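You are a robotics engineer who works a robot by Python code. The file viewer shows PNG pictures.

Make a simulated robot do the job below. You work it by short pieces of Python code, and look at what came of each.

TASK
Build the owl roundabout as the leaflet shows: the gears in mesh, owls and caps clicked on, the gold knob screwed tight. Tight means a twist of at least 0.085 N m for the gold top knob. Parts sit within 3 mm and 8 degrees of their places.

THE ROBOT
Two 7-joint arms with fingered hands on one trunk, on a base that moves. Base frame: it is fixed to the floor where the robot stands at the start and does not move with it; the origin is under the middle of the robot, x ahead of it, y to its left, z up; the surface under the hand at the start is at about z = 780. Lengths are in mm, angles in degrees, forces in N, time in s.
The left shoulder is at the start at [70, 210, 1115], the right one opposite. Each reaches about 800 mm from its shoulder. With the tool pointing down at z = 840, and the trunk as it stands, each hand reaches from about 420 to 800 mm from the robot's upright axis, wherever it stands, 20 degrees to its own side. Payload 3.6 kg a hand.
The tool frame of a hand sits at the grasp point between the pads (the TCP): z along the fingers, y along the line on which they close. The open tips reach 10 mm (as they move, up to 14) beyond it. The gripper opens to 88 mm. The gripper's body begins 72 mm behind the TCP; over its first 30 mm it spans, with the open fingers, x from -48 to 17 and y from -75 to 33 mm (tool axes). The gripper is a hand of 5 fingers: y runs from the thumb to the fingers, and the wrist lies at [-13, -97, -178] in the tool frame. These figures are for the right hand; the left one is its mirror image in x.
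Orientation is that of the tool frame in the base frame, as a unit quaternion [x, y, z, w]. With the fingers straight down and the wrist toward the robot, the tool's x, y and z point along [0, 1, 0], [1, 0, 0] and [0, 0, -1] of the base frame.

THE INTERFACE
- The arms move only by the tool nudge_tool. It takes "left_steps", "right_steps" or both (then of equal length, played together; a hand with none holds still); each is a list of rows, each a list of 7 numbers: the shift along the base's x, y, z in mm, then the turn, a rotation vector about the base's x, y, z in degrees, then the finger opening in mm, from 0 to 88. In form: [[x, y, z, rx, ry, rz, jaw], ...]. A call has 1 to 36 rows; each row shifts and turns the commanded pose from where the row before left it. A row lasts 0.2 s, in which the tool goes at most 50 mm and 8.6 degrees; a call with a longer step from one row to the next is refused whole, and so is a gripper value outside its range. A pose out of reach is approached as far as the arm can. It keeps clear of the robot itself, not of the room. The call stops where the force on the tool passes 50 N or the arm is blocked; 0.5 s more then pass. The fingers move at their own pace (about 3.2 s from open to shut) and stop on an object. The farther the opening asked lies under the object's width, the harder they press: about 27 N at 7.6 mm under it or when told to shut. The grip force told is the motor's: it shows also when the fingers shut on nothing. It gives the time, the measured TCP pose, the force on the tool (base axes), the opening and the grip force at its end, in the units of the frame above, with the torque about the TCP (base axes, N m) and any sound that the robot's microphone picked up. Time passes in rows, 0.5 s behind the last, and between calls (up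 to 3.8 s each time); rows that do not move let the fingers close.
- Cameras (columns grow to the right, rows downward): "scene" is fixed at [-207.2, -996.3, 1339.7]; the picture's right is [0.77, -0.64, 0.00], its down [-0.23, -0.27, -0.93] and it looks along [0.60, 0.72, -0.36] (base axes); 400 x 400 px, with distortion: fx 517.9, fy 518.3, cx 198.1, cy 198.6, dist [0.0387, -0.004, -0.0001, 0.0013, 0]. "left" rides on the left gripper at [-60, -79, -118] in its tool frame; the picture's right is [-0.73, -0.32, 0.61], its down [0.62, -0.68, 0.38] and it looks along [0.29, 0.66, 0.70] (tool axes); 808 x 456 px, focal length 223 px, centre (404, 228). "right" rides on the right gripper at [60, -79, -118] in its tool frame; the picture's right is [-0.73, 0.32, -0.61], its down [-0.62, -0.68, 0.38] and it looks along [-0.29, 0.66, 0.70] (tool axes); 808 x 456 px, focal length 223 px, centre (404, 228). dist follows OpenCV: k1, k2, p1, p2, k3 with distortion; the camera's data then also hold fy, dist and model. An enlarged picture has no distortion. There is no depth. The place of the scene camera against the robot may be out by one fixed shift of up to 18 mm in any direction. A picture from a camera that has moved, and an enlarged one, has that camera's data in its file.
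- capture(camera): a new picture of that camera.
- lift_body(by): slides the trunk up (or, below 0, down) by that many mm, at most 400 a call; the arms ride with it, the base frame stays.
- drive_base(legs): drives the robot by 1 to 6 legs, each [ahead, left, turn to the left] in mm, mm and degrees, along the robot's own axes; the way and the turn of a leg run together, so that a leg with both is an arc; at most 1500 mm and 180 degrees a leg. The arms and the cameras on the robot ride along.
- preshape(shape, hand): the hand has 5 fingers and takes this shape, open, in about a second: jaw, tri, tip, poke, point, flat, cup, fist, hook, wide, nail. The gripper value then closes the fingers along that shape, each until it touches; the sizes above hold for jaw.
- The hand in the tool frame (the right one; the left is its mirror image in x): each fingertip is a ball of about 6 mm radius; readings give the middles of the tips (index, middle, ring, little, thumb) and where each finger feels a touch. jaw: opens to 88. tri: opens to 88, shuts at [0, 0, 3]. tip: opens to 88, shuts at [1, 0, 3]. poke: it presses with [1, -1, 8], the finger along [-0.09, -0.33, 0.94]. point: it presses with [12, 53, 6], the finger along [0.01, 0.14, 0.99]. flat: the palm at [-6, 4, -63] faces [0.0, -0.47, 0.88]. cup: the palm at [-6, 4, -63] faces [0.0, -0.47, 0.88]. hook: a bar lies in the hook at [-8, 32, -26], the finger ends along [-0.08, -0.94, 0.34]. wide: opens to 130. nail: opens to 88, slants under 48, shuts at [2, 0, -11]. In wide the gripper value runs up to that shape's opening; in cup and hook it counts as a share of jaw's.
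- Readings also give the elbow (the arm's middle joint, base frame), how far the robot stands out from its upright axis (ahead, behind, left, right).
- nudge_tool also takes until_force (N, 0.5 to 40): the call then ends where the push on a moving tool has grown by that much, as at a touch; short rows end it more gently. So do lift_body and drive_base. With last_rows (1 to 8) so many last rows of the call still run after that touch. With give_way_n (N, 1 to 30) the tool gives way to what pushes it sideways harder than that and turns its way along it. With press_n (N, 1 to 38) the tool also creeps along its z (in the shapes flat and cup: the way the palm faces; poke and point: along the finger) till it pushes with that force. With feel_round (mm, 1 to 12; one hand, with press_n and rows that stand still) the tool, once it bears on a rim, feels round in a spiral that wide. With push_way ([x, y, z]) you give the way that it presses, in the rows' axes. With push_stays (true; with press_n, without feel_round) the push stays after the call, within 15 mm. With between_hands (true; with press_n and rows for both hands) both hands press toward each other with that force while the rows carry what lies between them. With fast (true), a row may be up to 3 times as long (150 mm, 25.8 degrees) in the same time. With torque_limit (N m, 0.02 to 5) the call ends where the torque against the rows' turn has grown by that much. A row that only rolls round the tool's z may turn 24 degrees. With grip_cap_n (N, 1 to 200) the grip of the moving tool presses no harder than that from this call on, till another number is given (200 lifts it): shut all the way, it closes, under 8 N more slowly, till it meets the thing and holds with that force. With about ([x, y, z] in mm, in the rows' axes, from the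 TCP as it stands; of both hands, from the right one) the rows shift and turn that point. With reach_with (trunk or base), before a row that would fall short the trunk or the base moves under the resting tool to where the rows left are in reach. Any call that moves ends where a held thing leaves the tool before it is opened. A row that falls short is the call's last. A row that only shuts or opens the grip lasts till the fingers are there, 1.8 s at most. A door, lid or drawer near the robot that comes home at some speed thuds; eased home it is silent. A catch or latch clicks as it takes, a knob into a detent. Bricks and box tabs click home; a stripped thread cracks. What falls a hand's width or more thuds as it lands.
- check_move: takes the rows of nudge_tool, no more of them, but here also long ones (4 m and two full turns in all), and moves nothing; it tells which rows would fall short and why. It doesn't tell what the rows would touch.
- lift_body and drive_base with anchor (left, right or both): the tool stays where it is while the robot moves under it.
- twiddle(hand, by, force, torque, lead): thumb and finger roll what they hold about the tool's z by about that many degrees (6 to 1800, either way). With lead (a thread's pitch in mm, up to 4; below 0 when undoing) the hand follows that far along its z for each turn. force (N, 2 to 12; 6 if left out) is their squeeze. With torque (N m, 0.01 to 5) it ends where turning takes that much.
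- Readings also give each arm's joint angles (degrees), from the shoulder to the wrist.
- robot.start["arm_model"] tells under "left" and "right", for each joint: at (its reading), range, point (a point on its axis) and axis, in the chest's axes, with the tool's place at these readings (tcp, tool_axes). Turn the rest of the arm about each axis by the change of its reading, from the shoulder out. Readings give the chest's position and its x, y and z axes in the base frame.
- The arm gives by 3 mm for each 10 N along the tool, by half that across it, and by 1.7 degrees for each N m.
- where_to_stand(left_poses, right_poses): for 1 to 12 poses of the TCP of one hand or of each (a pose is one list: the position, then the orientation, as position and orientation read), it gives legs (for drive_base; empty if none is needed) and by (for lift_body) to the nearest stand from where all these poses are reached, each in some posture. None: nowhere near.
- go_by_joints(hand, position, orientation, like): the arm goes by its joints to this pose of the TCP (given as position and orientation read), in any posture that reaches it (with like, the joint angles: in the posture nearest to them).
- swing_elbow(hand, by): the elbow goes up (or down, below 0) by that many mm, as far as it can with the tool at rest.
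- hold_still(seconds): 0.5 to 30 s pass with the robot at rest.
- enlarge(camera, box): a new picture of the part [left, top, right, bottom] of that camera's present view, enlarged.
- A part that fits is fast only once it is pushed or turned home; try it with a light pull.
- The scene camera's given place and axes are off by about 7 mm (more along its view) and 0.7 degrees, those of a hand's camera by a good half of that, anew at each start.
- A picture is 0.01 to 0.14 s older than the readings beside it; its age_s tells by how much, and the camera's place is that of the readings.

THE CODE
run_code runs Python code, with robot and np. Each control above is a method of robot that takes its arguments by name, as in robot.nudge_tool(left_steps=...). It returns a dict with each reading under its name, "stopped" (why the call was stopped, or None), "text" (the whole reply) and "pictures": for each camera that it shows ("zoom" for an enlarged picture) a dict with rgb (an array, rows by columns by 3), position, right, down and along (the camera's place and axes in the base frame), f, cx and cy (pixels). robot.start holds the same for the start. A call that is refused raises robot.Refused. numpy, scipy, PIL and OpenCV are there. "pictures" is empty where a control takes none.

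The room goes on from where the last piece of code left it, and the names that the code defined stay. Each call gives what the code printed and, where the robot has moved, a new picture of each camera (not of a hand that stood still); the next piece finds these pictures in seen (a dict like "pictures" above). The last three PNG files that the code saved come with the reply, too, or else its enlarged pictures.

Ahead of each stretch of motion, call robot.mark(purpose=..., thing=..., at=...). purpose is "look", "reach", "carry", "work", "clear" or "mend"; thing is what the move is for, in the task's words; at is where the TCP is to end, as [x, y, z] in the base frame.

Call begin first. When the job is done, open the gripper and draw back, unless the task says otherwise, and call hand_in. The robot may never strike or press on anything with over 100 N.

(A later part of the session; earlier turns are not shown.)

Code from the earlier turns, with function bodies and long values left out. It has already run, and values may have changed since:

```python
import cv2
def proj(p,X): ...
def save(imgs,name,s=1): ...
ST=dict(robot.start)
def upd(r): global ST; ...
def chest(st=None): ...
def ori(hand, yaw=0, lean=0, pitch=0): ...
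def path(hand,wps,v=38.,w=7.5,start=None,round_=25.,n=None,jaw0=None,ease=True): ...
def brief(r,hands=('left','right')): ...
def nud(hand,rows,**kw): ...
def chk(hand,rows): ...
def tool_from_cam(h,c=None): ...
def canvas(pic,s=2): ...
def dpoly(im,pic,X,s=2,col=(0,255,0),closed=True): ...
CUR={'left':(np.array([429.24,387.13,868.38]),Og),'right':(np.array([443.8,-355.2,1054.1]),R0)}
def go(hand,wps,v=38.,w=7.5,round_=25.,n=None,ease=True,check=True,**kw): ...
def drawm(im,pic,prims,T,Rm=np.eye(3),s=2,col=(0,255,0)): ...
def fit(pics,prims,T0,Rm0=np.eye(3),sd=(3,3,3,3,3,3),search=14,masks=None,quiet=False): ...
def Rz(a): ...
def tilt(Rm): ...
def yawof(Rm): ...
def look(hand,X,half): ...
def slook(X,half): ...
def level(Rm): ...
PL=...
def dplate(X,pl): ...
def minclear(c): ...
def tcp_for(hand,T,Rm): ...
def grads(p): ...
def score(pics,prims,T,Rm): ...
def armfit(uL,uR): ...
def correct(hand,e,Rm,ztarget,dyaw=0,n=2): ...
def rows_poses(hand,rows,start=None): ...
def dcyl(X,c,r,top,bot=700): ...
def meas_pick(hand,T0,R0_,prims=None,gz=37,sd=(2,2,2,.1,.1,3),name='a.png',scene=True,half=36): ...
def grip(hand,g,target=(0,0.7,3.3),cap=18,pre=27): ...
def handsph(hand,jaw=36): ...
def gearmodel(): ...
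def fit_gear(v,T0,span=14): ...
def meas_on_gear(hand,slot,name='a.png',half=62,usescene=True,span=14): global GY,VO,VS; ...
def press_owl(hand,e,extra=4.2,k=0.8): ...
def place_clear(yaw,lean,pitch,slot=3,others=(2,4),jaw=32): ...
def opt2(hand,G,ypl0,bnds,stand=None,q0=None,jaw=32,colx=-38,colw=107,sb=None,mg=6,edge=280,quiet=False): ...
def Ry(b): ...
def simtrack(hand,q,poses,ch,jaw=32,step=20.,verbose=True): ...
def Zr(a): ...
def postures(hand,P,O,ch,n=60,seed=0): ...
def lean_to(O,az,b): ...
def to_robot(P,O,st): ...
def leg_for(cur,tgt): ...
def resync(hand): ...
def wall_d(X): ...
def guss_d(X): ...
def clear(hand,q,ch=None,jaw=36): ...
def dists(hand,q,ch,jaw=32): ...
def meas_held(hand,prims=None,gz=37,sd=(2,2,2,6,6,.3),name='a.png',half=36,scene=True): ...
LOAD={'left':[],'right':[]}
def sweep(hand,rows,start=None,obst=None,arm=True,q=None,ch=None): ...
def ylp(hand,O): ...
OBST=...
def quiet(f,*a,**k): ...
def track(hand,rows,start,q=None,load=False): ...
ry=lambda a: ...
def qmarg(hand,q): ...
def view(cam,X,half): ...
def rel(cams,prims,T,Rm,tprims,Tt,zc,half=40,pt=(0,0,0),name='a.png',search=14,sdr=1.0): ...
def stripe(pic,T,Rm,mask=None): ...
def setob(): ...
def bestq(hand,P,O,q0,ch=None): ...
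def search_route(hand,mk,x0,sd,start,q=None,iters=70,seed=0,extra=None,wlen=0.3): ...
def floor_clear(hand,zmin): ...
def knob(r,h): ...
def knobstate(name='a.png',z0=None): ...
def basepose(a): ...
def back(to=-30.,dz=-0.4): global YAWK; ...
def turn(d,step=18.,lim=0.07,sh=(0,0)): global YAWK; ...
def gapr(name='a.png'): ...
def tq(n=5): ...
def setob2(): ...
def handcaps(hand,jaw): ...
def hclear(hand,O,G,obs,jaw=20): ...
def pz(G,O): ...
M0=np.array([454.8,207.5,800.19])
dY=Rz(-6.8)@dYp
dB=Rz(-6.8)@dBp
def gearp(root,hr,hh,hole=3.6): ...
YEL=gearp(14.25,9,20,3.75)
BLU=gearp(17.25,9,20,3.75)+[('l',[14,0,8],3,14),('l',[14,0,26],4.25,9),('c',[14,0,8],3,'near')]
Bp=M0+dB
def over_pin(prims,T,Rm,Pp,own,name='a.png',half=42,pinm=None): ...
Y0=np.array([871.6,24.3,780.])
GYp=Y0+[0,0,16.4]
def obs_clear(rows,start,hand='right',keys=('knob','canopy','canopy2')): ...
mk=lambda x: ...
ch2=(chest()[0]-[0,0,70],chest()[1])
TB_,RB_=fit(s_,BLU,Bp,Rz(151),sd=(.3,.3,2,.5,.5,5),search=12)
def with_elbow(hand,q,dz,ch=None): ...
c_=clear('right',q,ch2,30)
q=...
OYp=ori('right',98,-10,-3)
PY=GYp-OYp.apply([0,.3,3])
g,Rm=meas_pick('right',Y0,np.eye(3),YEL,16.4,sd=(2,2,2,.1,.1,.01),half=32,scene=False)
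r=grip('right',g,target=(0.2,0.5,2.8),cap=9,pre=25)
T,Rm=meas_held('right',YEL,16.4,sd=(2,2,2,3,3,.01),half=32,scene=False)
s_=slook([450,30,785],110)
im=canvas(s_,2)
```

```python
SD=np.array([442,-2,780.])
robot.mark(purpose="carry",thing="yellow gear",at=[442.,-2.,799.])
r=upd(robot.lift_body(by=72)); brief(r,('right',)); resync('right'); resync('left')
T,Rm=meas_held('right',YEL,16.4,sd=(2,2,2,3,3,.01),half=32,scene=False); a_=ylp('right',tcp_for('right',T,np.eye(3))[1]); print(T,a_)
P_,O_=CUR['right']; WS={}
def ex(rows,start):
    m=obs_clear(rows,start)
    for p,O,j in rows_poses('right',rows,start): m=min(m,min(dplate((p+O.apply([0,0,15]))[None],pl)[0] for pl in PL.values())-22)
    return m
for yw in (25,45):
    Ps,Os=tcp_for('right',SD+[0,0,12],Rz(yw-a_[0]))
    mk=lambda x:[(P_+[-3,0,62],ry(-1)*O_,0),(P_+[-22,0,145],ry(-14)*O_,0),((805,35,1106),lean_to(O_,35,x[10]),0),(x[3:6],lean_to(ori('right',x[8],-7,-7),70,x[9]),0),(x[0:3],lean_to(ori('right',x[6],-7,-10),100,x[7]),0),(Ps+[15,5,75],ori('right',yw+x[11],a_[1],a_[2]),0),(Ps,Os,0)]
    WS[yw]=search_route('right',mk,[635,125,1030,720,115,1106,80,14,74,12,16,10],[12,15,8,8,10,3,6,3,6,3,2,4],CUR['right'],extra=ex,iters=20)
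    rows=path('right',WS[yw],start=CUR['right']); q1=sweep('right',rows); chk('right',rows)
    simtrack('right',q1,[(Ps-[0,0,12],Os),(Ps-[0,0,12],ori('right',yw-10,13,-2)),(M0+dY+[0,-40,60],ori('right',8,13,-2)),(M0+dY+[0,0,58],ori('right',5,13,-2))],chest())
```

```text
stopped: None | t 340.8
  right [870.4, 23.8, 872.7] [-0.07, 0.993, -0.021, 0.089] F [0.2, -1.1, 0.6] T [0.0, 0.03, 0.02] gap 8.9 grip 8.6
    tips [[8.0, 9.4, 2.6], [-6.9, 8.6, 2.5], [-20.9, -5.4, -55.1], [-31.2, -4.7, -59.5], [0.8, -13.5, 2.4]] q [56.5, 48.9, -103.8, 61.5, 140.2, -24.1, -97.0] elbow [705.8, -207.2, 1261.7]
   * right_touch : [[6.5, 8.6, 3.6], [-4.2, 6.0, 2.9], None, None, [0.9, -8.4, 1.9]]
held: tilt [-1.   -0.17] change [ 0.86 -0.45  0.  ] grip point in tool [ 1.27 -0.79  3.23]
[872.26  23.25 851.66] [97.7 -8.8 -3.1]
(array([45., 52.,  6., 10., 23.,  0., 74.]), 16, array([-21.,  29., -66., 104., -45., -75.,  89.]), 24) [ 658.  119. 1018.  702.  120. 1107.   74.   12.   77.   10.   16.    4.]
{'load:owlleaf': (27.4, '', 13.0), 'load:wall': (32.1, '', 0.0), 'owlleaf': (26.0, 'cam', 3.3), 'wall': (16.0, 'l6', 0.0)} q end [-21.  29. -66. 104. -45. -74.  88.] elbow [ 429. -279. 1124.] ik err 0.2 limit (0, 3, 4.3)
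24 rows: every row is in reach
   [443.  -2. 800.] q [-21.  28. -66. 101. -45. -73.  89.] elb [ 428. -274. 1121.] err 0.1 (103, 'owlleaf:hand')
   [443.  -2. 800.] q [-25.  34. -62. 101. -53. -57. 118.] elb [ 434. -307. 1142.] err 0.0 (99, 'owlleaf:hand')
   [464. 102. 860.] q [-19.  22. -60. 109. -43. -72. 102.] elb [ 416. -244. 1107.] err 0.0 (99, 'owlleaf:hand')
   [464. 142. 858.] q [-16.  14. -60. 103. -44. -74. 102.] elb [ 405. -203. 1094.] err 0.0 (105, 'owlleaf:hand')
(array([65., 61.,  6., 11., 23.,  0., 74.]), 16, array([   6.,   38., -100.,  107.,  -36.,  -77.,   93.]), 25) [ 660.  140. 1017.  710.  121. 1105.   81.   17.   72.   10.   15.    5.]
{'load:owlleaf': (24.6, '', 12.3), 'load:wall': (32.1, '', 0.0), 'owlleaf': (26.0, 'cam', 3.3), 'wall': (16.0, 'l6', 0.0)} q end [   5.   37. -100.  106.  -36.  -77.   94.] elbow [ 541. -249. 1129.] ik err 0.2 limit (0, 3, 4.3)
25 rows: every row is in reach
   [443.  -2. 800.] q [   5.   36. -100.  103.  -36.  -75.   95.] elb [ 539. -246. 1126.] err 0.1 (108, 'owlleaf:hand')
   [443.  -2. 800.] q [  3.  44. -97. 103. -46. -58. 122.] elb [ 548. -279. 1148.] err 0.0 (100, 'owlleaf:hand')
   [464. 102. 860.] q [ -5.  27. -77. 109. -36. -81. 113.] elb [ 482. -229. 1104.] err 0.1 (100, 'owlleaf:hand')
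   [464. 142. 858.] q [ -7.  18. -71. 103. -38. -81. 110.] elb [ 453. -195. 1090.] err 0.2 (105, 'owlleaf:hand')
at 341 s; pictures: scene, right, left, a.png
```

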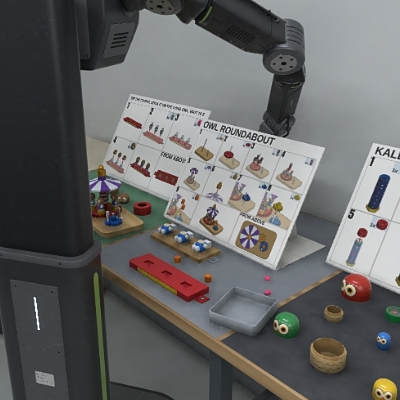

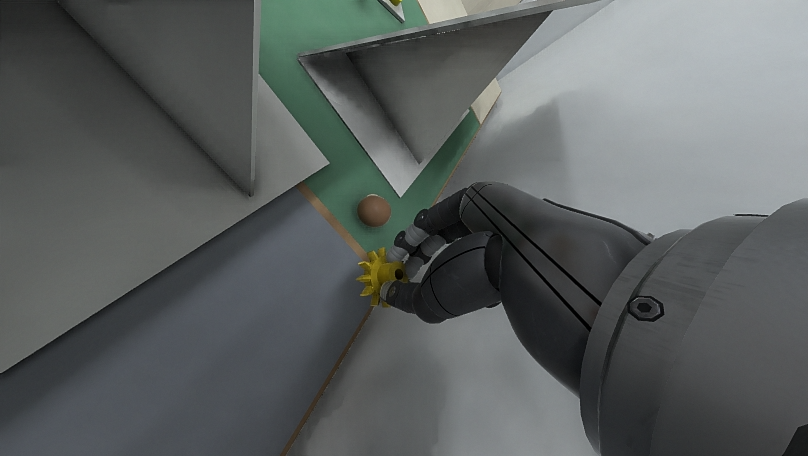

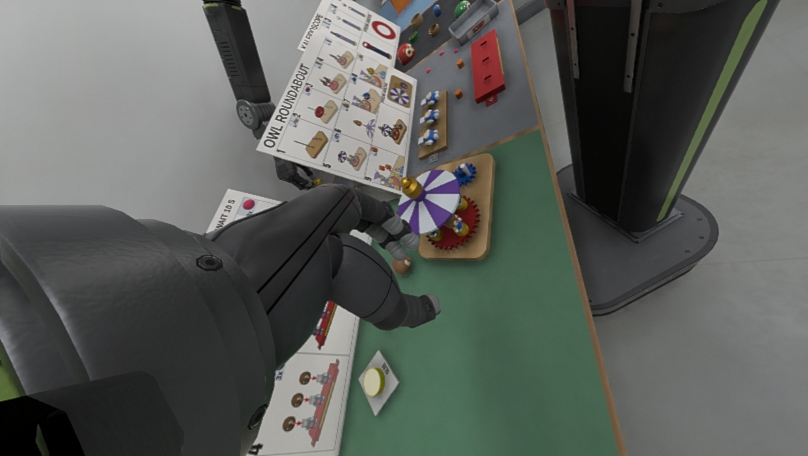

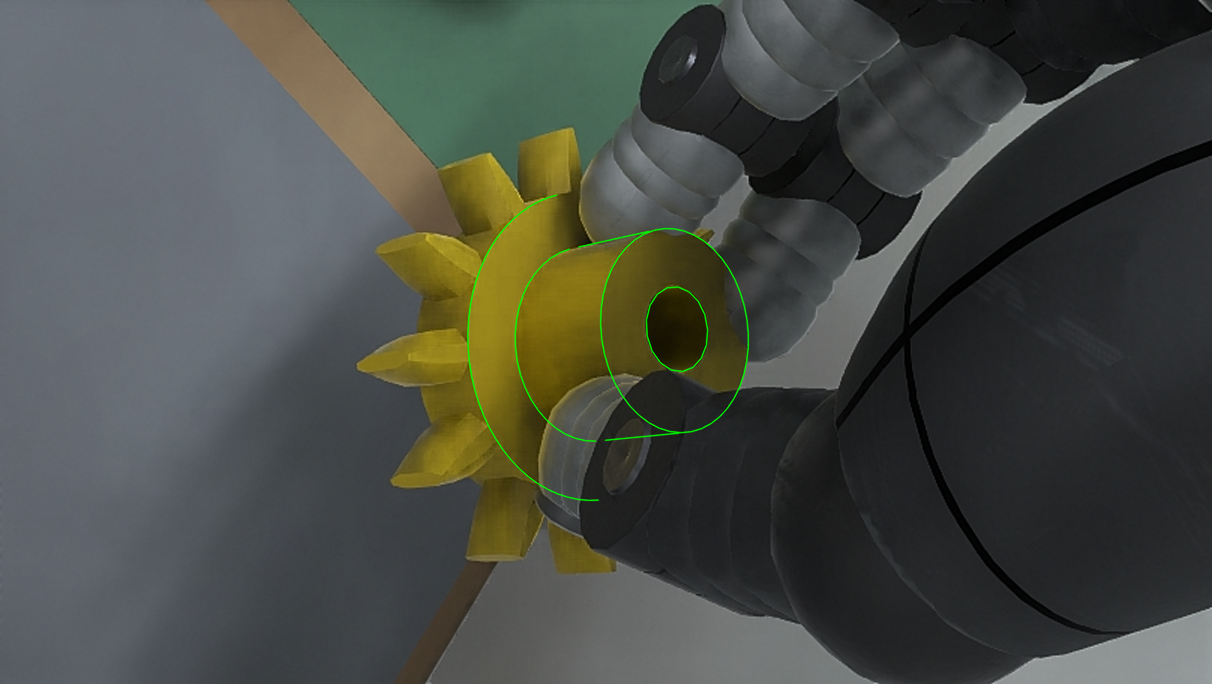

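```python
r=go('right',WS[25])
T,Rm=meas_held('right',YEL,16.4,sd=(2,2,2,3,3,.01),half=32,scene=False); print(T)
if np.abs(tilt(Rm)).max()<3 and 786<T[2]<798:
    dR=level(Rm); rv=dR.as_rotvec(degrees=True)/2; h=T[2]-780
    rows=[[0,0,-(h-3)/2,*map(float,rv),0]]*2+[[0,0,-1.5,0,0,0,0]]*4
    r=nud('right',[[float(x) for x in r_] for r_ in rows],until_force=2.5); resync('right')
    T,Rm=meas_held('right',YEL,16.4,sd=(2,2,2,2,2,.01),half=32,scene=True); print(T)
```

```text
stopped: None | t 347.4
  right [442.4, -2.6, 810.8] [0.53, 0.844, -0.066, 0.054] F [-0.2, 0.9, -0.3] T [-0.01, -0.02, -0.01] gap 8.2 grip 8.8
    tips [[8.7, 10.7, 4.2], [-7.1, 9.0, 4.7], [-21.3, -3.7, -55.1], [-30.9, -5.1, -59.3], [1.3, -12.2, 2.5]] q [-29.5, 24.9, -55.2, 103.6, -50.0, -68.0, 81.8] elbow [389.3, -283.3, 1132.3]
   * right_touch : [[4.5, 8.4, 3.8], [-4.2, 7.3, 2.5], None, None, [0.5, -7.7, 2.2]]
   * right joints allow a turn about the tool's z of : [40.0, -260.0]
    CUR [443.21  -2.28 811.74] cam-derived [443.55  -3.29 811.28] rot err [-0.13 -0.18  0.33]
held: tilt [2.44 1.08] change [-0.95  2.63 -0.04] grip point in tool [ 1.02 -0.28  3.32]
[442.22  -3.35 791.48]
stopped: stopped in row 6 (right hand): the force on the tool changed by as much as was asked; the commanded pose now lies on the row's line, as far along as the tool got | t 349.3
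  right [443.1, -3.2, 800.3] [0.534, 0.842, -0.046, 0.065] F [0.6, -0.8, -0.2] T [-0.02, -0.02, 0.0] gap 10.1 grip 8.7
    tips [[7.7, 10.4, 4.0], [-7.5, 8.6, 2.8], [-21.3, -3.7, -55.1], [-30.9, -5.1, -59.3], [-0.6, -13.5, 1.8]] q [-29.2, 23.7, -55.5, 99.6, -54.2, -66.5, 86.0] elbow [387.4, -277.1, 1132.2]
   * right_touch : [[5.2, 7.9, 4.1], [-5.2, 6.0, 2.2], None, None, [0.3, -8.1, 1.9]]
   * right joints allow a turn about the tool's z of : [40.0, -260.0]
   * stopped in row 6 (right hand) : the force on the tool changed by as much as was asked; the commanded pose now lies on the row's line, as far along as the tool got
held: tilt [-0.36  0.14] change [-0.09 -0.46 -0.01] grip point in tool [ 0.85 -0.96  2.78]
[442.11  -2.64 781.11]
at 349 s; pictures: scene, right, a.png
```

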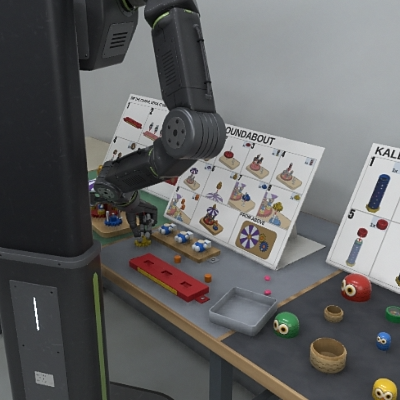

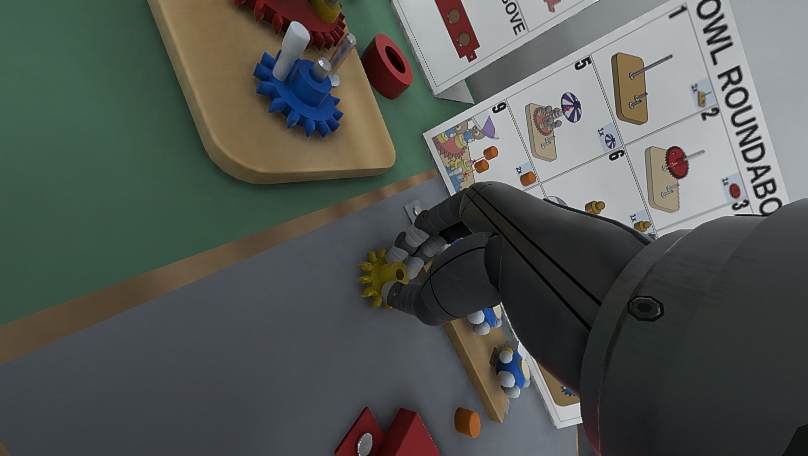

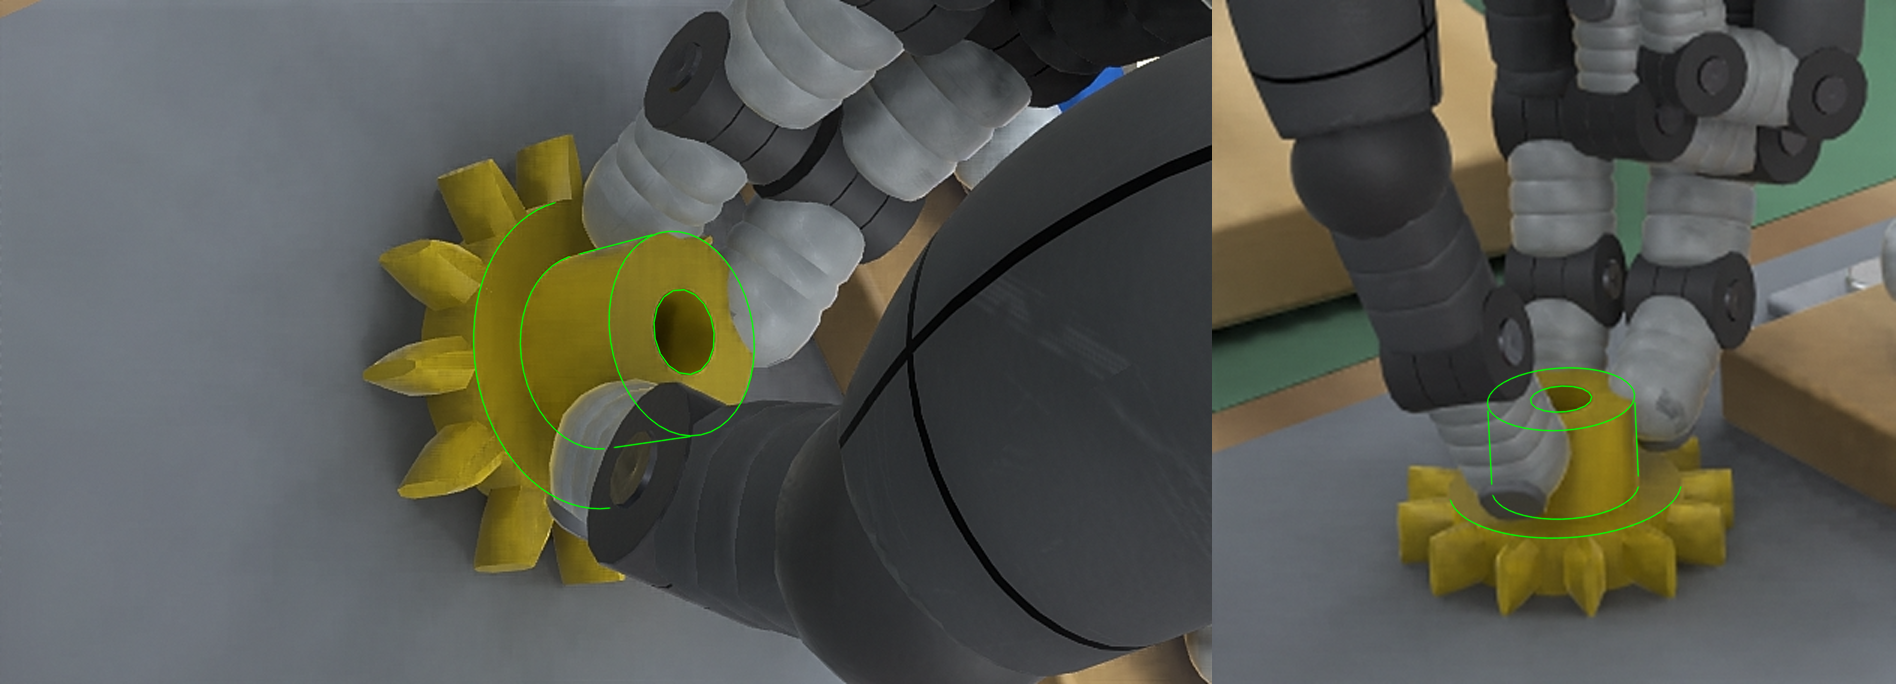

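```python
def colmask(rgb,c):
    h=cv2.cvtColor(rgb,cv2.COLOR_RGB2HSV).astype(int); H,S=h[...,0]*2,h[...,1]
    return {'r':((H<12)|(H>340))&(S>130),'b':(H>200)&(H<235)&(S>130),'y':(H>42)&(H<62)&(S>150)}[c].astype(np.float32)
def phase(pic,T,N,rt,c,az=(0,360),Rm=np.eye(3)):
    m=colmask(pic['rgb'],c); n=int((az[1]-az[0])/(360/N)); a=az[0]+np.arange(0,n*360/N,.25); out=0
    Rl=level(Rm).inv().as_matrix()
    for r_ in (rt-0.8,rt-1.6,rt-2.4):
        u=proj(pic,T+np.stack([r_*np.cos(np.radians(a)),r_*np.sin(np.radians(a)),4+0*a],1)@Rl.T).astype(np.float32)-.5
        s=cv2.remap(m,u[None,:,0],u[None,:,1],cv2.INTER_LINEAR)[0]; out=out+((s-s.mean())*np.exp(1j*N*np.radians(a))).mean()
    return (np.degrees(np.angle(out))/N)%(360/N),abs(out)
def dteeth(im,pic,T,N,rt,ph,s,Rm=np.eye(3)):
    Rl=level(Rm).inv().as_matrix()
    for k in range(N):
        d=np.array([np.cos(np.radians(ph+k*360/N)),np.sin(np.radians(ph+k*360/N)),0]); dpoly(im,pic,T+np.array([d*(rt-6.75)+[0,0,8],d*rt+[0,0,8],d*rt])@Rl.T,s,(0,255,0),False)
def phases(ty,Ry_,red_cam='left'):
    ims=[]
    vy=look('right',ty+[0,0,10],30); Ty,Ry2=fit(vy,YEL,ty,Ry_,sd=(2,2,2,.3,.3,.01),quiet=True); py=phase(vy,Ty,12,21,'y',(50,200),Ry2); a=canvas(vy,1.4); dteeth(a,vy,Ty,12,21,py[0],1.4,Ry2); ims.append(a[:630,200:830])
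    vb=slook(Bp+[0,0,12],32); Tb,Rb=fit(vb,BLU,Bp,RB_,sd=(2,2,.5,.01,.01,8),quiet=True); pb=phase(vb,Tb,14,24,'b',(150,330)); a=canvas(vb,1.58); dteeth(a,vb,Tb,14,24,pb[0],1.58); ims.append(a[:630,:630])
    vr=look(red_cam,M0+[-20,15,10],50); Tr,_=fit(vr,[('c',[0,0,8],44.25,'near')],M0,np.eye(3),sd=(2,2,.3,.01,.01,.01),quiet=True); pr=phase(vr,Tr,32,51,'r',(70,220)); a=canvas(vr,1.4); dteeth(a,vr,Tr,32,51,pr[0],1.4); ims.append(a[:630,250:880])
    save(ims,'a.png'); print('yellow',py,'blue',pb,'handle',yawof(Rb),'red',pr); return py[0],pb[0],pr[0]
def want(ph,N,A):
    d=M0+dY-A; th=np.degrees(np.arctan2(d[1],d[0])); uA=(th-ph)*N/360; return (th+180-(0.5-uA)*30)%30
py,pb,pr=phases(T,Rm); print('want for red',want(pr,32,M0),'for blue',want(pb,14,Bp))
```

```text
yellow (np.float64(3.9101404425378123), np.float64(0.7368677611738513)) blue (np.float64(8.747380017278788), np.float64(0.01672270481020819)) handle 150.18 red (np.float64(2.263928188567504), np.float64(0.7803721661471247))
want for red 8.05597375363186 for blue 22.345622279839176
at 349 s; pictures: a.png
```

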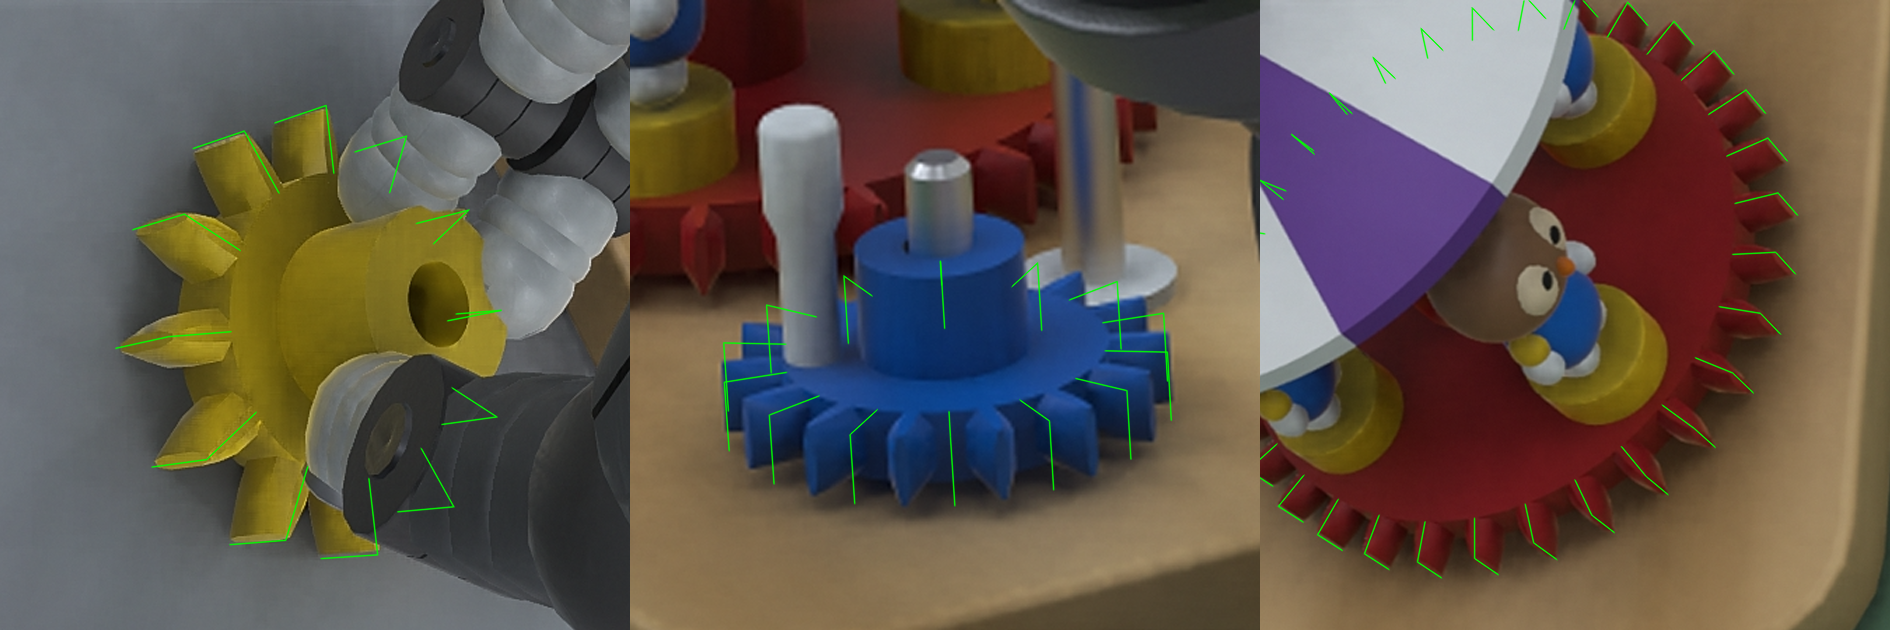

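```python
pb=150.2%(360/14); WANT=(want(pr,32,M0)+want(pb,14,Bp))/2; print(WANT)
SD=np.array([T[0],T[1],780.]); CUR['right']=(tool_from_cam('right')[0]+SD-T,CUR['right'][1])
Og=ori('right',31,13,-1.5); Pg=SD+[0,0,17.6]-Og.apply([0,.3,3])
robot.mark(purpose="reach",thing="yellow gear (new grip, leaning away from the canopy)",at=[float(x) for x in Pg])
rows=[[0,0,0,0,0,0,28]]+path('right',[(Pg,Og,28)],start=CUR['right'],n=4,ease=False)
r=nud('right',rows); CUR['right']=(Pg,Og)
g,Rm=meas_pick('right',SD,np.eye(3),YEL,16.5,sd=(2,2,2,.1,.1,.01),half=32,scene=True)
```

```text
7.68676969348148
stopped: None | t 352.7
  right [440.9, -3.1, 802.6] [0.49, 0.864, 0.045, -0.105] F [-0.7, -0.1, 0.2] T [0.0, -0.01, -0.02] gap 30.0 grip 0.0
    tips [[8.1, 19.7, 2.8], [-7.2, 19.8, 3.2], [-20.6, -6.0, -46.6], [-31.1, -6.2, -52.2], [-0.2, -20.9, 1.9]] q [-30.4, 36.1, -54.0, 102.8, -53.2, -41.0, 102.9] elbow [427.2, -324.9, 1153.3]
   * right joints allow a turn about the tool's z of : [90.0, -280.0]
seen at [443.91  -2.83 780.36] tilt [-0.04  0.02] yaw -0.0 grip point in tool [-1.2   1.16  4.38]
at 353 s; pictures: scene, right, a.png
```

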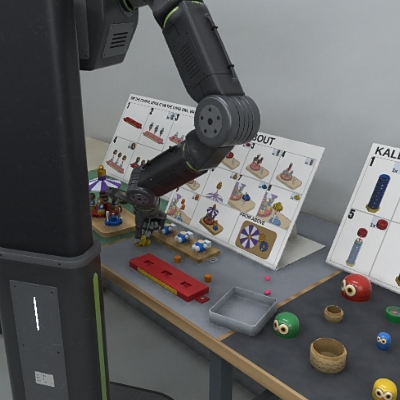

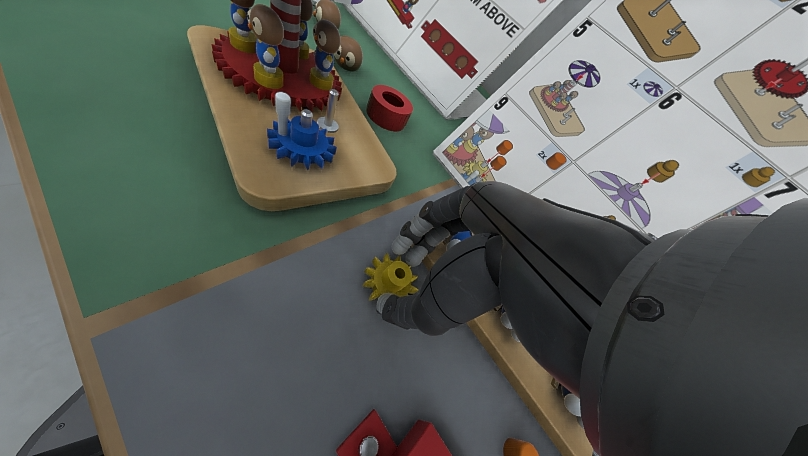

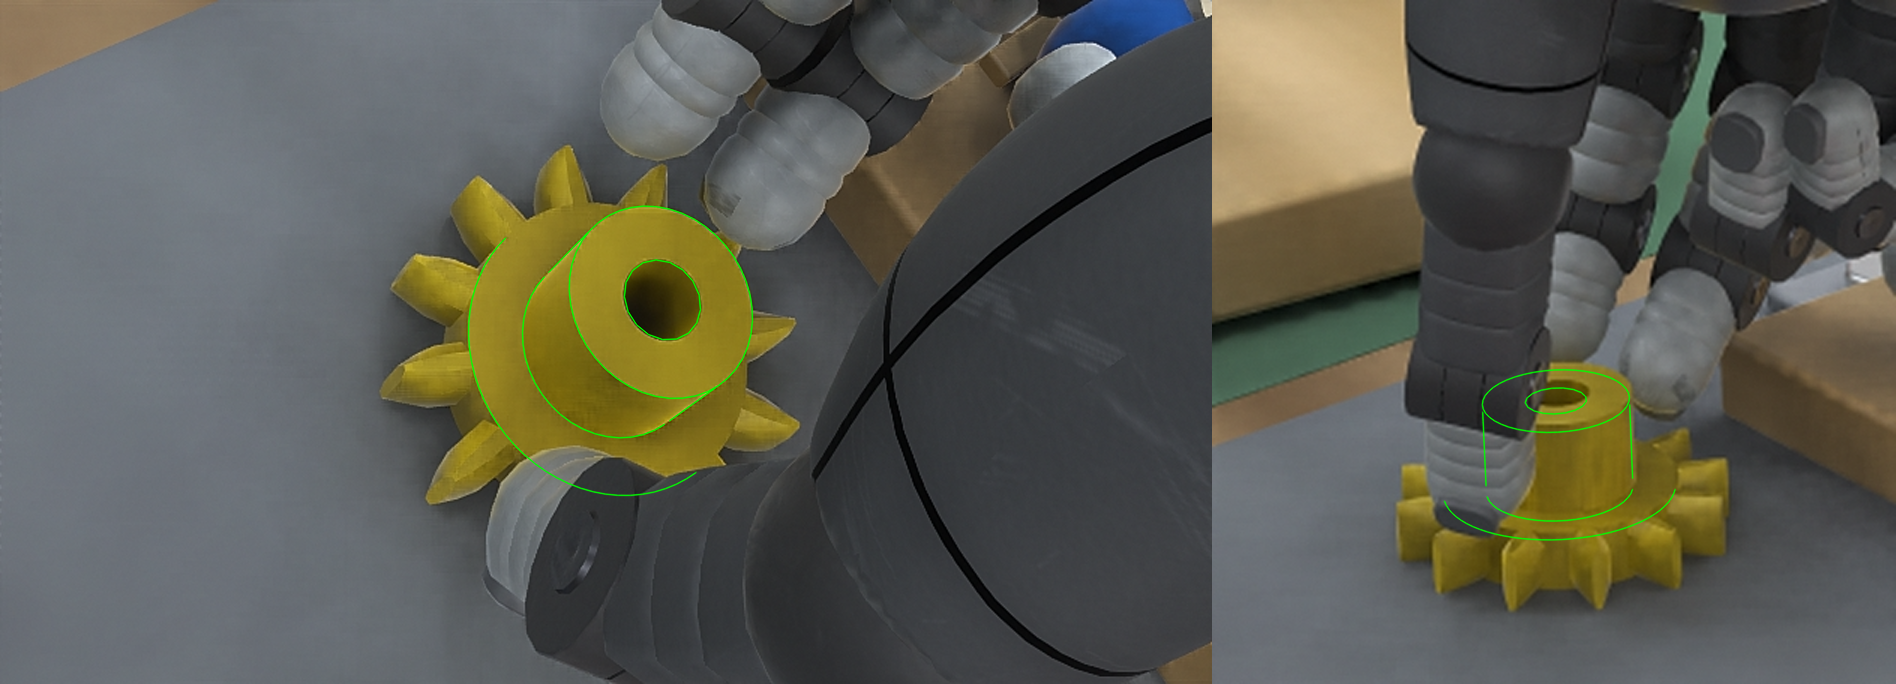

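```python
r=grip('right',g,target=(-0.3,0.5,3.0),cap=9,pre=25)
T,Rm=meas_held('right',YEL,16.5,sd=(2,2,2,3,3,.01),half=32,scene=False); print(T,ylp('right',tcp_for('right',T,np.eye(3))[1]))
def yphase(T,Rm):
    vy=look('right',T+[0,0,10],30); Ty,Ry2=fit(vy,YEL,T,Rm,sd=(2,2,2,.3,.3,.01),search=5,quiet=True); y_=ylp('right',CUR['right'][1])[0]; p_=phase(vy,Ty,12,21,'y',(y_+35,y_+156),Ry2)
    a=canvas(vy,1.4); dteeth(a,vy,Ty,12,21,p_[0],1.4,Ry2); save(a,'c.png'); print('yellow phase',p_); return p_[0]
py=yphase(T,Rm); dyw=((WANT-py+26+15)%30)-15-26
Yp=M0+dY; Pm,Om=tcp_for('right',Yp+[0,0,37],Rz(yawof(Rm)+dyw)); print(dyw,ylp('right',Om))
P_,O_=CUR['right']; OBST['blue']=(Bp[:2],24,808.3)
wp=[(P_+[0,4,45],O_,0),(Pm+[0,-60,10],Om,0),(Pm,Om,0)]
rows=path('right',wp,start=CUR['right'],round_=15,v=28); sweep('right',rows); chk('right',rows+[[0,0,-37,0,0,0,0]])
print([round(hclear('right',Om,Yp+[0,0,16.5+h],[OBST[k] for k in ('knob','canopy','canopy1','canopy2','handle','pinB')],j),1) for h in (37,20,0) for j in (12,24)])
```

```text
stopped: None | t 354.9
  right [441.9, -2.7, 800.6] [0.489, 0.865, 0.046, -0.104] F [0.3, 0.0, 0.8] T [-0.01, 0.0, -0.02] gap 9.5 grip 6.1
    tips [[7.6, 9.5, 3.2], [-6.6, 9.2, 4.3], [-21.6, -5.9, -51.1], [-30.0, -5.6, -55.7], [0.4, -14.0, 2.7]] q [-30.2, 35.9, -54.0, 102.5, -53.2, -40.9, 102.9] elbow [426.9, -324.7, 1154.0]
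   * left_mean force : [0.19, -0.09, -0.15]
   * right_mean force : [0.17, -0.35, 0.76]
   * right_touch : [[4.5, 6.9, 2.6], [-4.0, 7.3, 7.1], None, None, [0.2, -8.9, 3.3]]
   * right joints allow a turn about the tool's z of : [90.0, -280.0]
held: tilt [ 1.11 -0.66] change [ 0.6   1.25 -0.01] grip point in tool [ 0.42 -1.83  3.08]
[439.55  -1.42 781.74] [31.1 12.  -0.7]
yellow phase (np.float64(6.649444409144625), np.float64(0.7481612058954884))
-28.96267471566314 [ 2.1 12.  -0.7]
{'knob': (44.0, 0, 10.0), 'canopy': (10.9, 5, 10.0), 'canopy1': (18.4, 3, 10.0), 'canopy2': (31.7, 3, 10.0), 'red': (41.0, 2, 10.0), 'owls': (13.8, 0, 10.0), 'pinY': (17.7, 2, 10.0), 'pinB': (25.3, 2, 8.7), 'handle': (27.7, 2, 9.0), 'bhub': (31.5, 2, 8.7), 'blue': (39.0, 2, 10.0), 'load:knob': (33.3, '', 10.0), 'load:canopy': (32.1, '', 9.0), 'load:canopy1': (33.4, '', 10.0), 'load:canopy2': (38.2, '', 10.0), 'load:red': (27.7, '', 10.0), 'load:owls': (3.1, '', 10.0), 'load:pinY': (8.3, '', 9.0), 'load:pinB': (14.3, '', 8.7), 'load:handle': (20.5, '', 9.0), 'load:bhub': (19.8, '', 9.0), 'load:blue': (27.9, '', 10.0)} q end [-23.   8. -51. 102. -51. -70.  97.] elbow [ 357. -196. 1101.] ik err 0.2 limit (11, 6, 9.7)
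11 rows: every row is in reach
[8.6, 11.0, 11.5, 12.6, 8.9, 5.2]
at 355 s; pictures: scene, right, a.png, c.png
```

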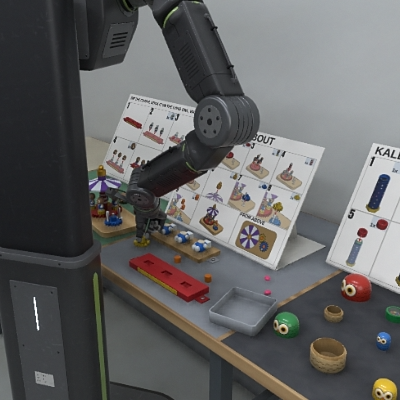

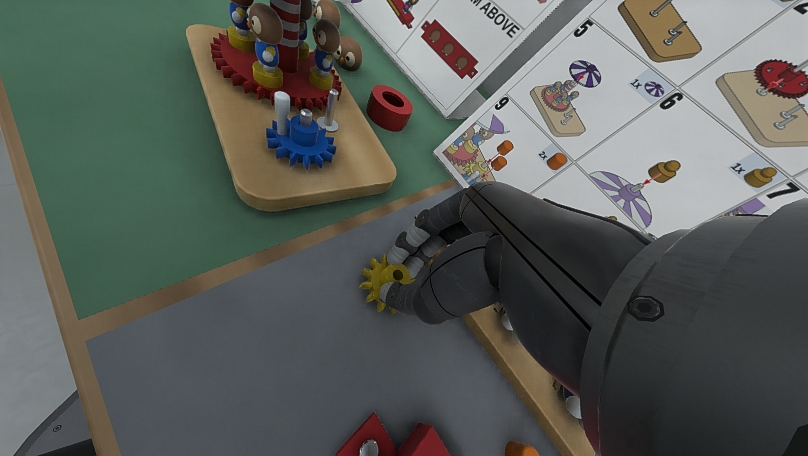

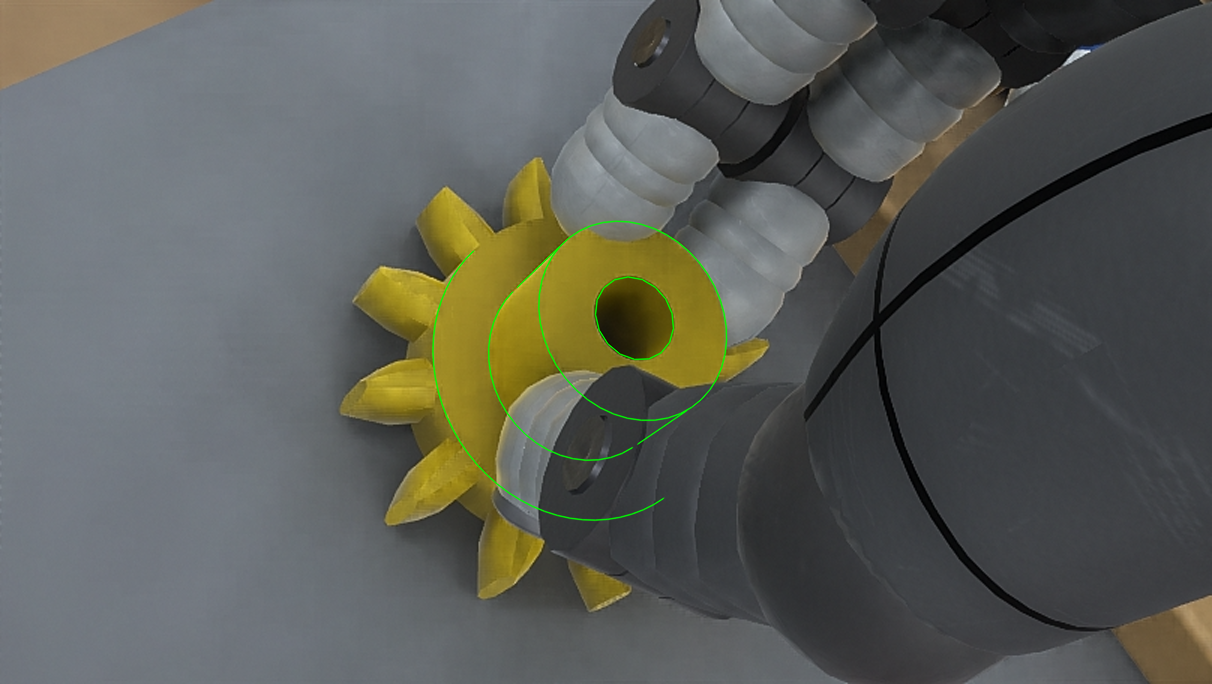

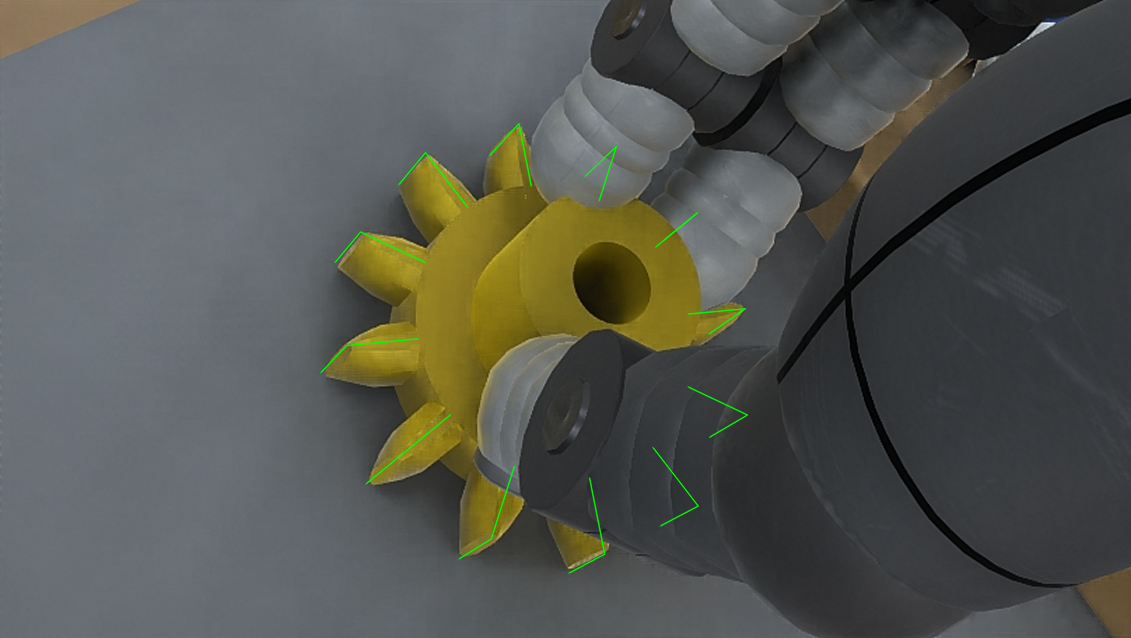

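```python
robot.mark(purpose="carry",thing="yellow gear",at=[float(x) for x in Pm-[0,0,37]])
r=nud('right',[[0,0,3,0,0,0,0],[0,0,5,0,0,0,0]]); CUR['right']=(P_+[0,0,8],O_)
T,Rm=meas_held('right',YEL,16.5,sd=(2,2,2,3,3,.01),half=32,scene=True); print(T,ylp('right',tcp_for('right',T,np.eye(3))[1]))
py=yphase(T,Rm)
```

```text
stopped: None | t 355.8
  right [441.5, -4.7, 808.4] [0.489, 0.865, 0.046, -0.104] F [1.2, 0.9, -0.2] T [0.02, 0.0, 0.04] gap 9.5 grip 6.1
    tips [[7.6, 9.5, 3.2], [-7.7, 9.1, 4.3], [-21.4, -4.4, -54.3], [-30.4, -5.4, -59.4], [0.0, -13.7, 2.9]] q [-30.8, 36.6, -53.9, 104.3, -52.5, -41.6, 102.0] elbow [429.5, -325.8, 1156.8]
   * right_touch : [[3.7, 6.9, 3.5], [-4.8, 6.9, 6.6], None, None, [0.4, -9.0, 3.3]]
   * right joints allow a turn about the tool's z of : [80.0, -280.0]
held: tilt [ 4.27 -3.4 ] change [ 2.89  3.15 -0.16] grip point in tool [-0.06 -1.32  3.52]
[439.6   -2.27 788.3 ] [31.2  7.9  0.5]
yellow phase (np.float64(5.464064932113453), np.float64(0.7746510070770213))
at 356 s; pictures: scene, right, a.png, c.png
```

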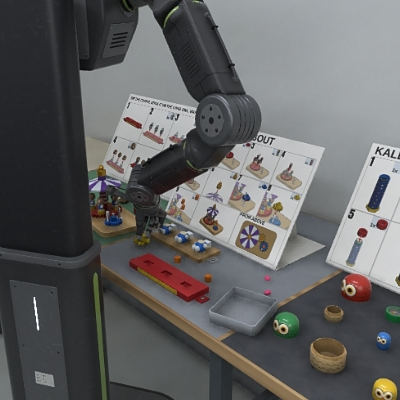

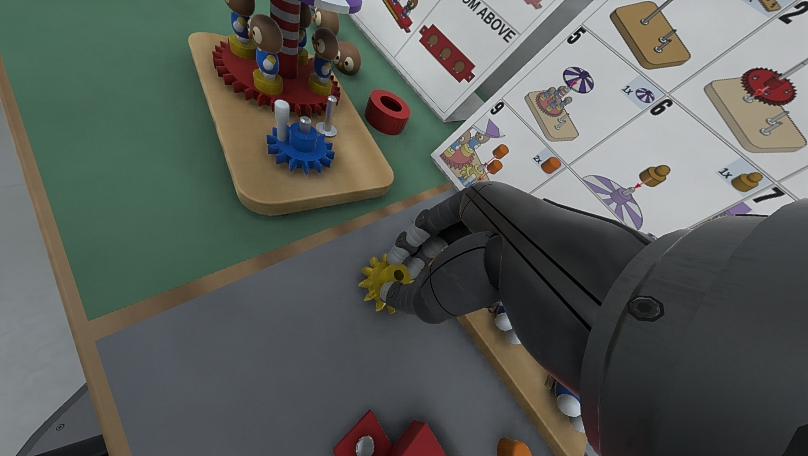

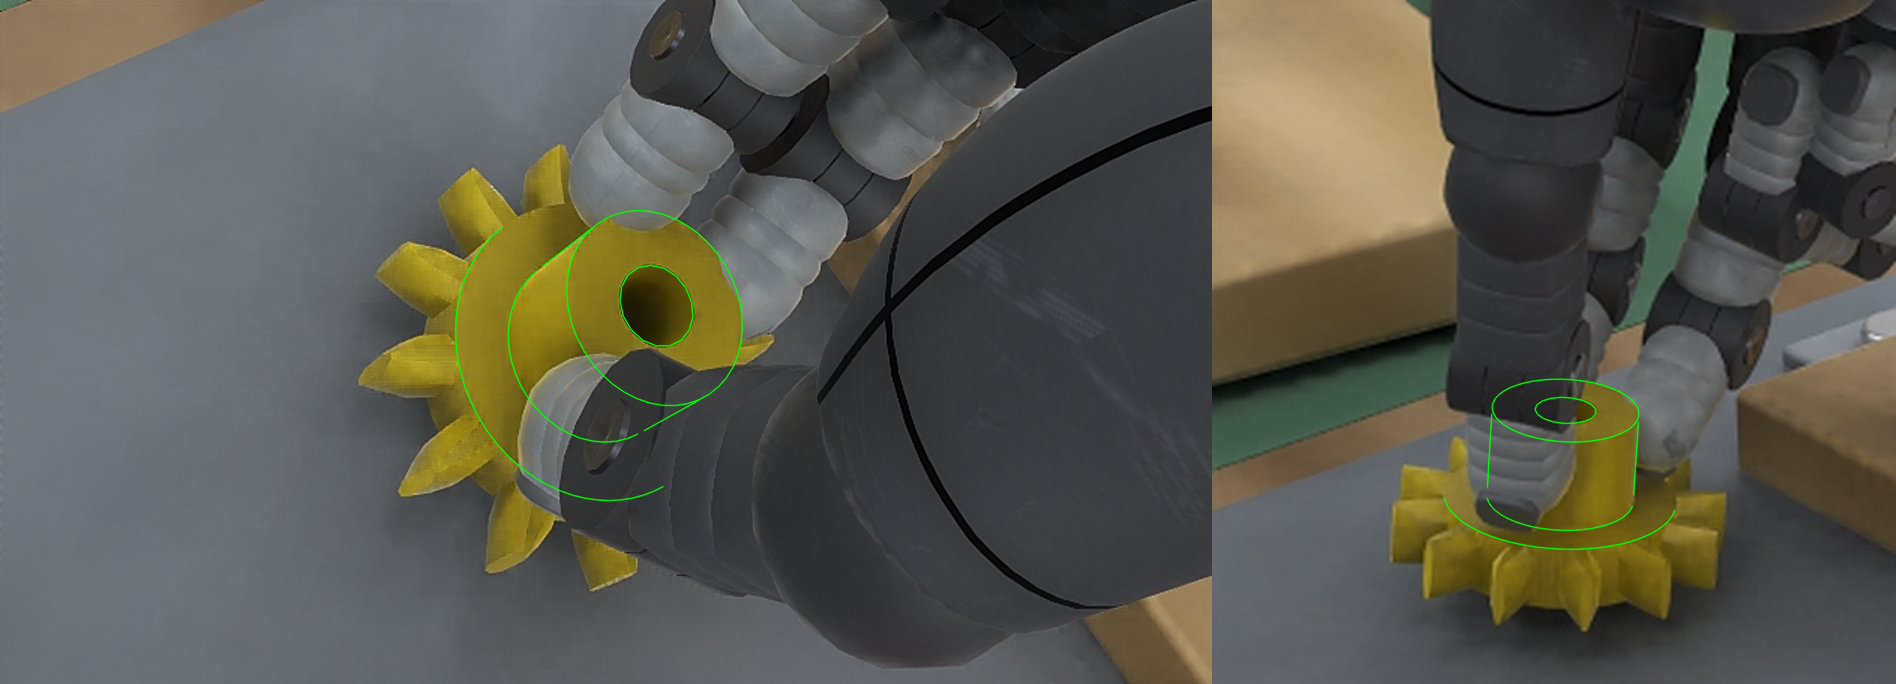

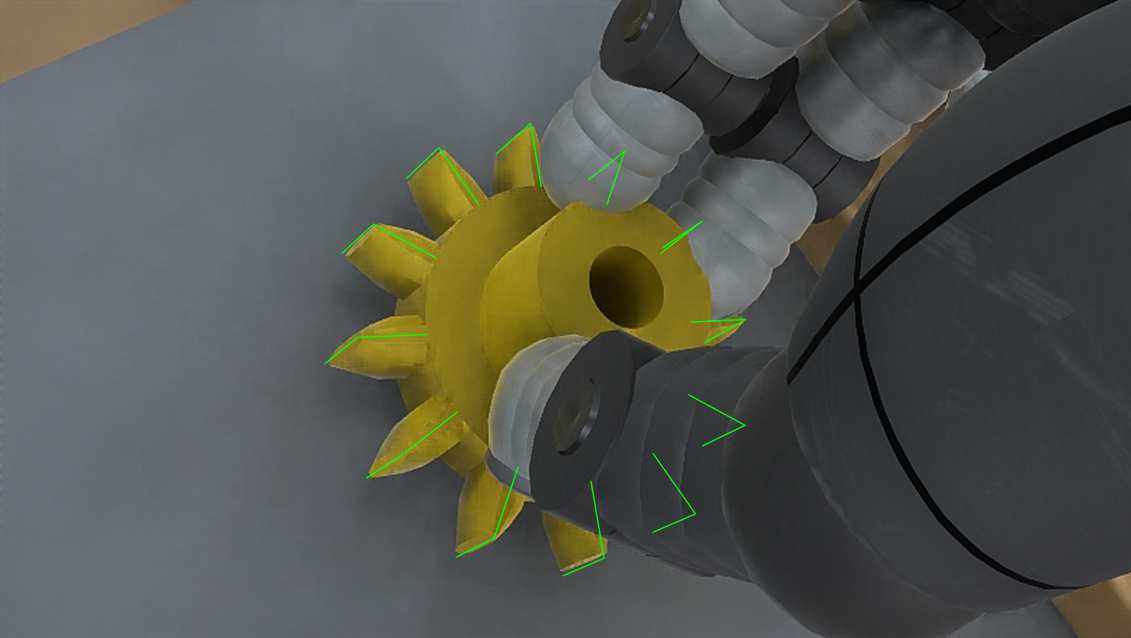

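```python
dyw=((WANT-py+26+15)%30)-15-26
Pm,Om=tcp_for('right',Yp+[0,-1,37],Rz(dyw)@level(Rm).as_matrix()@Rm); print(dyw,ylp('right',Om))
print([round(hclear('right',Om,Yp+[0,0,16.5+h],[OBST[k] for k in ('knob','canopy','canopy1','canopy2')],j),1) for h in (37,20,0) for j in (12,24)])
resync('right'); P_,O_=CUR['right']
wp=[(P_+[0,4,40],O_,0),(Pm+[0,-60,10],Om,0),(Pm,Om,0)]
r=go('right',wp,round_=15,v=26)
T,Rm=meas_held('right',YEL,16.5,sd=(2,2,2,3,3,.01),half=32,scene=False,name='b.png'); print(T,ylp('right',tcp_for('right',T,np.eye(3))[1]))
def moved(prims,d,Rm=np.eye(3)): return [(p_[0],np.array(d)+Rm@np.array(p_[1],float),*p_[2:]) for p_ in prims]
OWN=moved(BLU,dB,Rz(150.2))+[('c',dB+[0,0,30],2.2),('l',dB+[0,0,20],3.25,8.5)]
e=over_pin(YEL,T,Rm,Yp,OWN,pinm=[('c',[0,0,0],9),('l',[0,0,0],3.25,24)]+moved(BLU,dB-dY,Rz(150.2)))
py=yphase(T,Rm)
```

```text
-27.77729523863197 [3.2 7.9 0.5]
[6.6, 8.8, 7.6, 8.6, 6.4, 6.4]
stopped: None | t 359.0
  right [463.2, 140.8, 857.7] [0.685, 0.725, 0.05, -0.049] F [-0.3, -0.1, -0.4] T [-0.03, 0.01, 0.0] gap 9.5 grip 7.0
    tips [[7.6, 10.2, 3.9], [-7.4, 8.7, 3.1], [-20.8, -2.6, -54.6], [-30.9, -4.4, -59.1], [-0.2, -13.5, 2.0]] q [-25.0, 4.3, -49.5, 100.7, -54.2, -70.6, 92.3] elbow [343.9, -187.4, 1104.9]
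   * right_touch : [[5.0, 7.4, 2.5], [-4.3, 6.9, 5.9], None, None, [0.3, -9.0, 3.6]]
   * right joints allow a turn about the tool's z of : [20.0, -150.0]
    CUR [465.31 140.19 857.2 ] cam-derived [465.81 139.42 857.58] rot err [ 0.09  0.04 -0.15]
held: tilt [2.75 2.81] change [-2.9   2.71 -0.06] grip point in tool [-0.41 -1.31  3.67]
[463.73 138.65 837.42] [31.2 10.7  3.3]
hand [-0.36 -2.2  36.18] scene [-0.17 -1.78 36.35] => [-0.44 -2.15 36.47] resid [ 0.02  0.01  0.1  -0.05  0.01 -0.05] base shift [ 0.24 -0.76  0.86] [-1.45 -2.19  1.3 ]
yellow phase (np.float64(9.134820672349107), np.float64(0.07167428073411225))
at 359 s; pictures: scene, right, b.png, a.png, c.png
```

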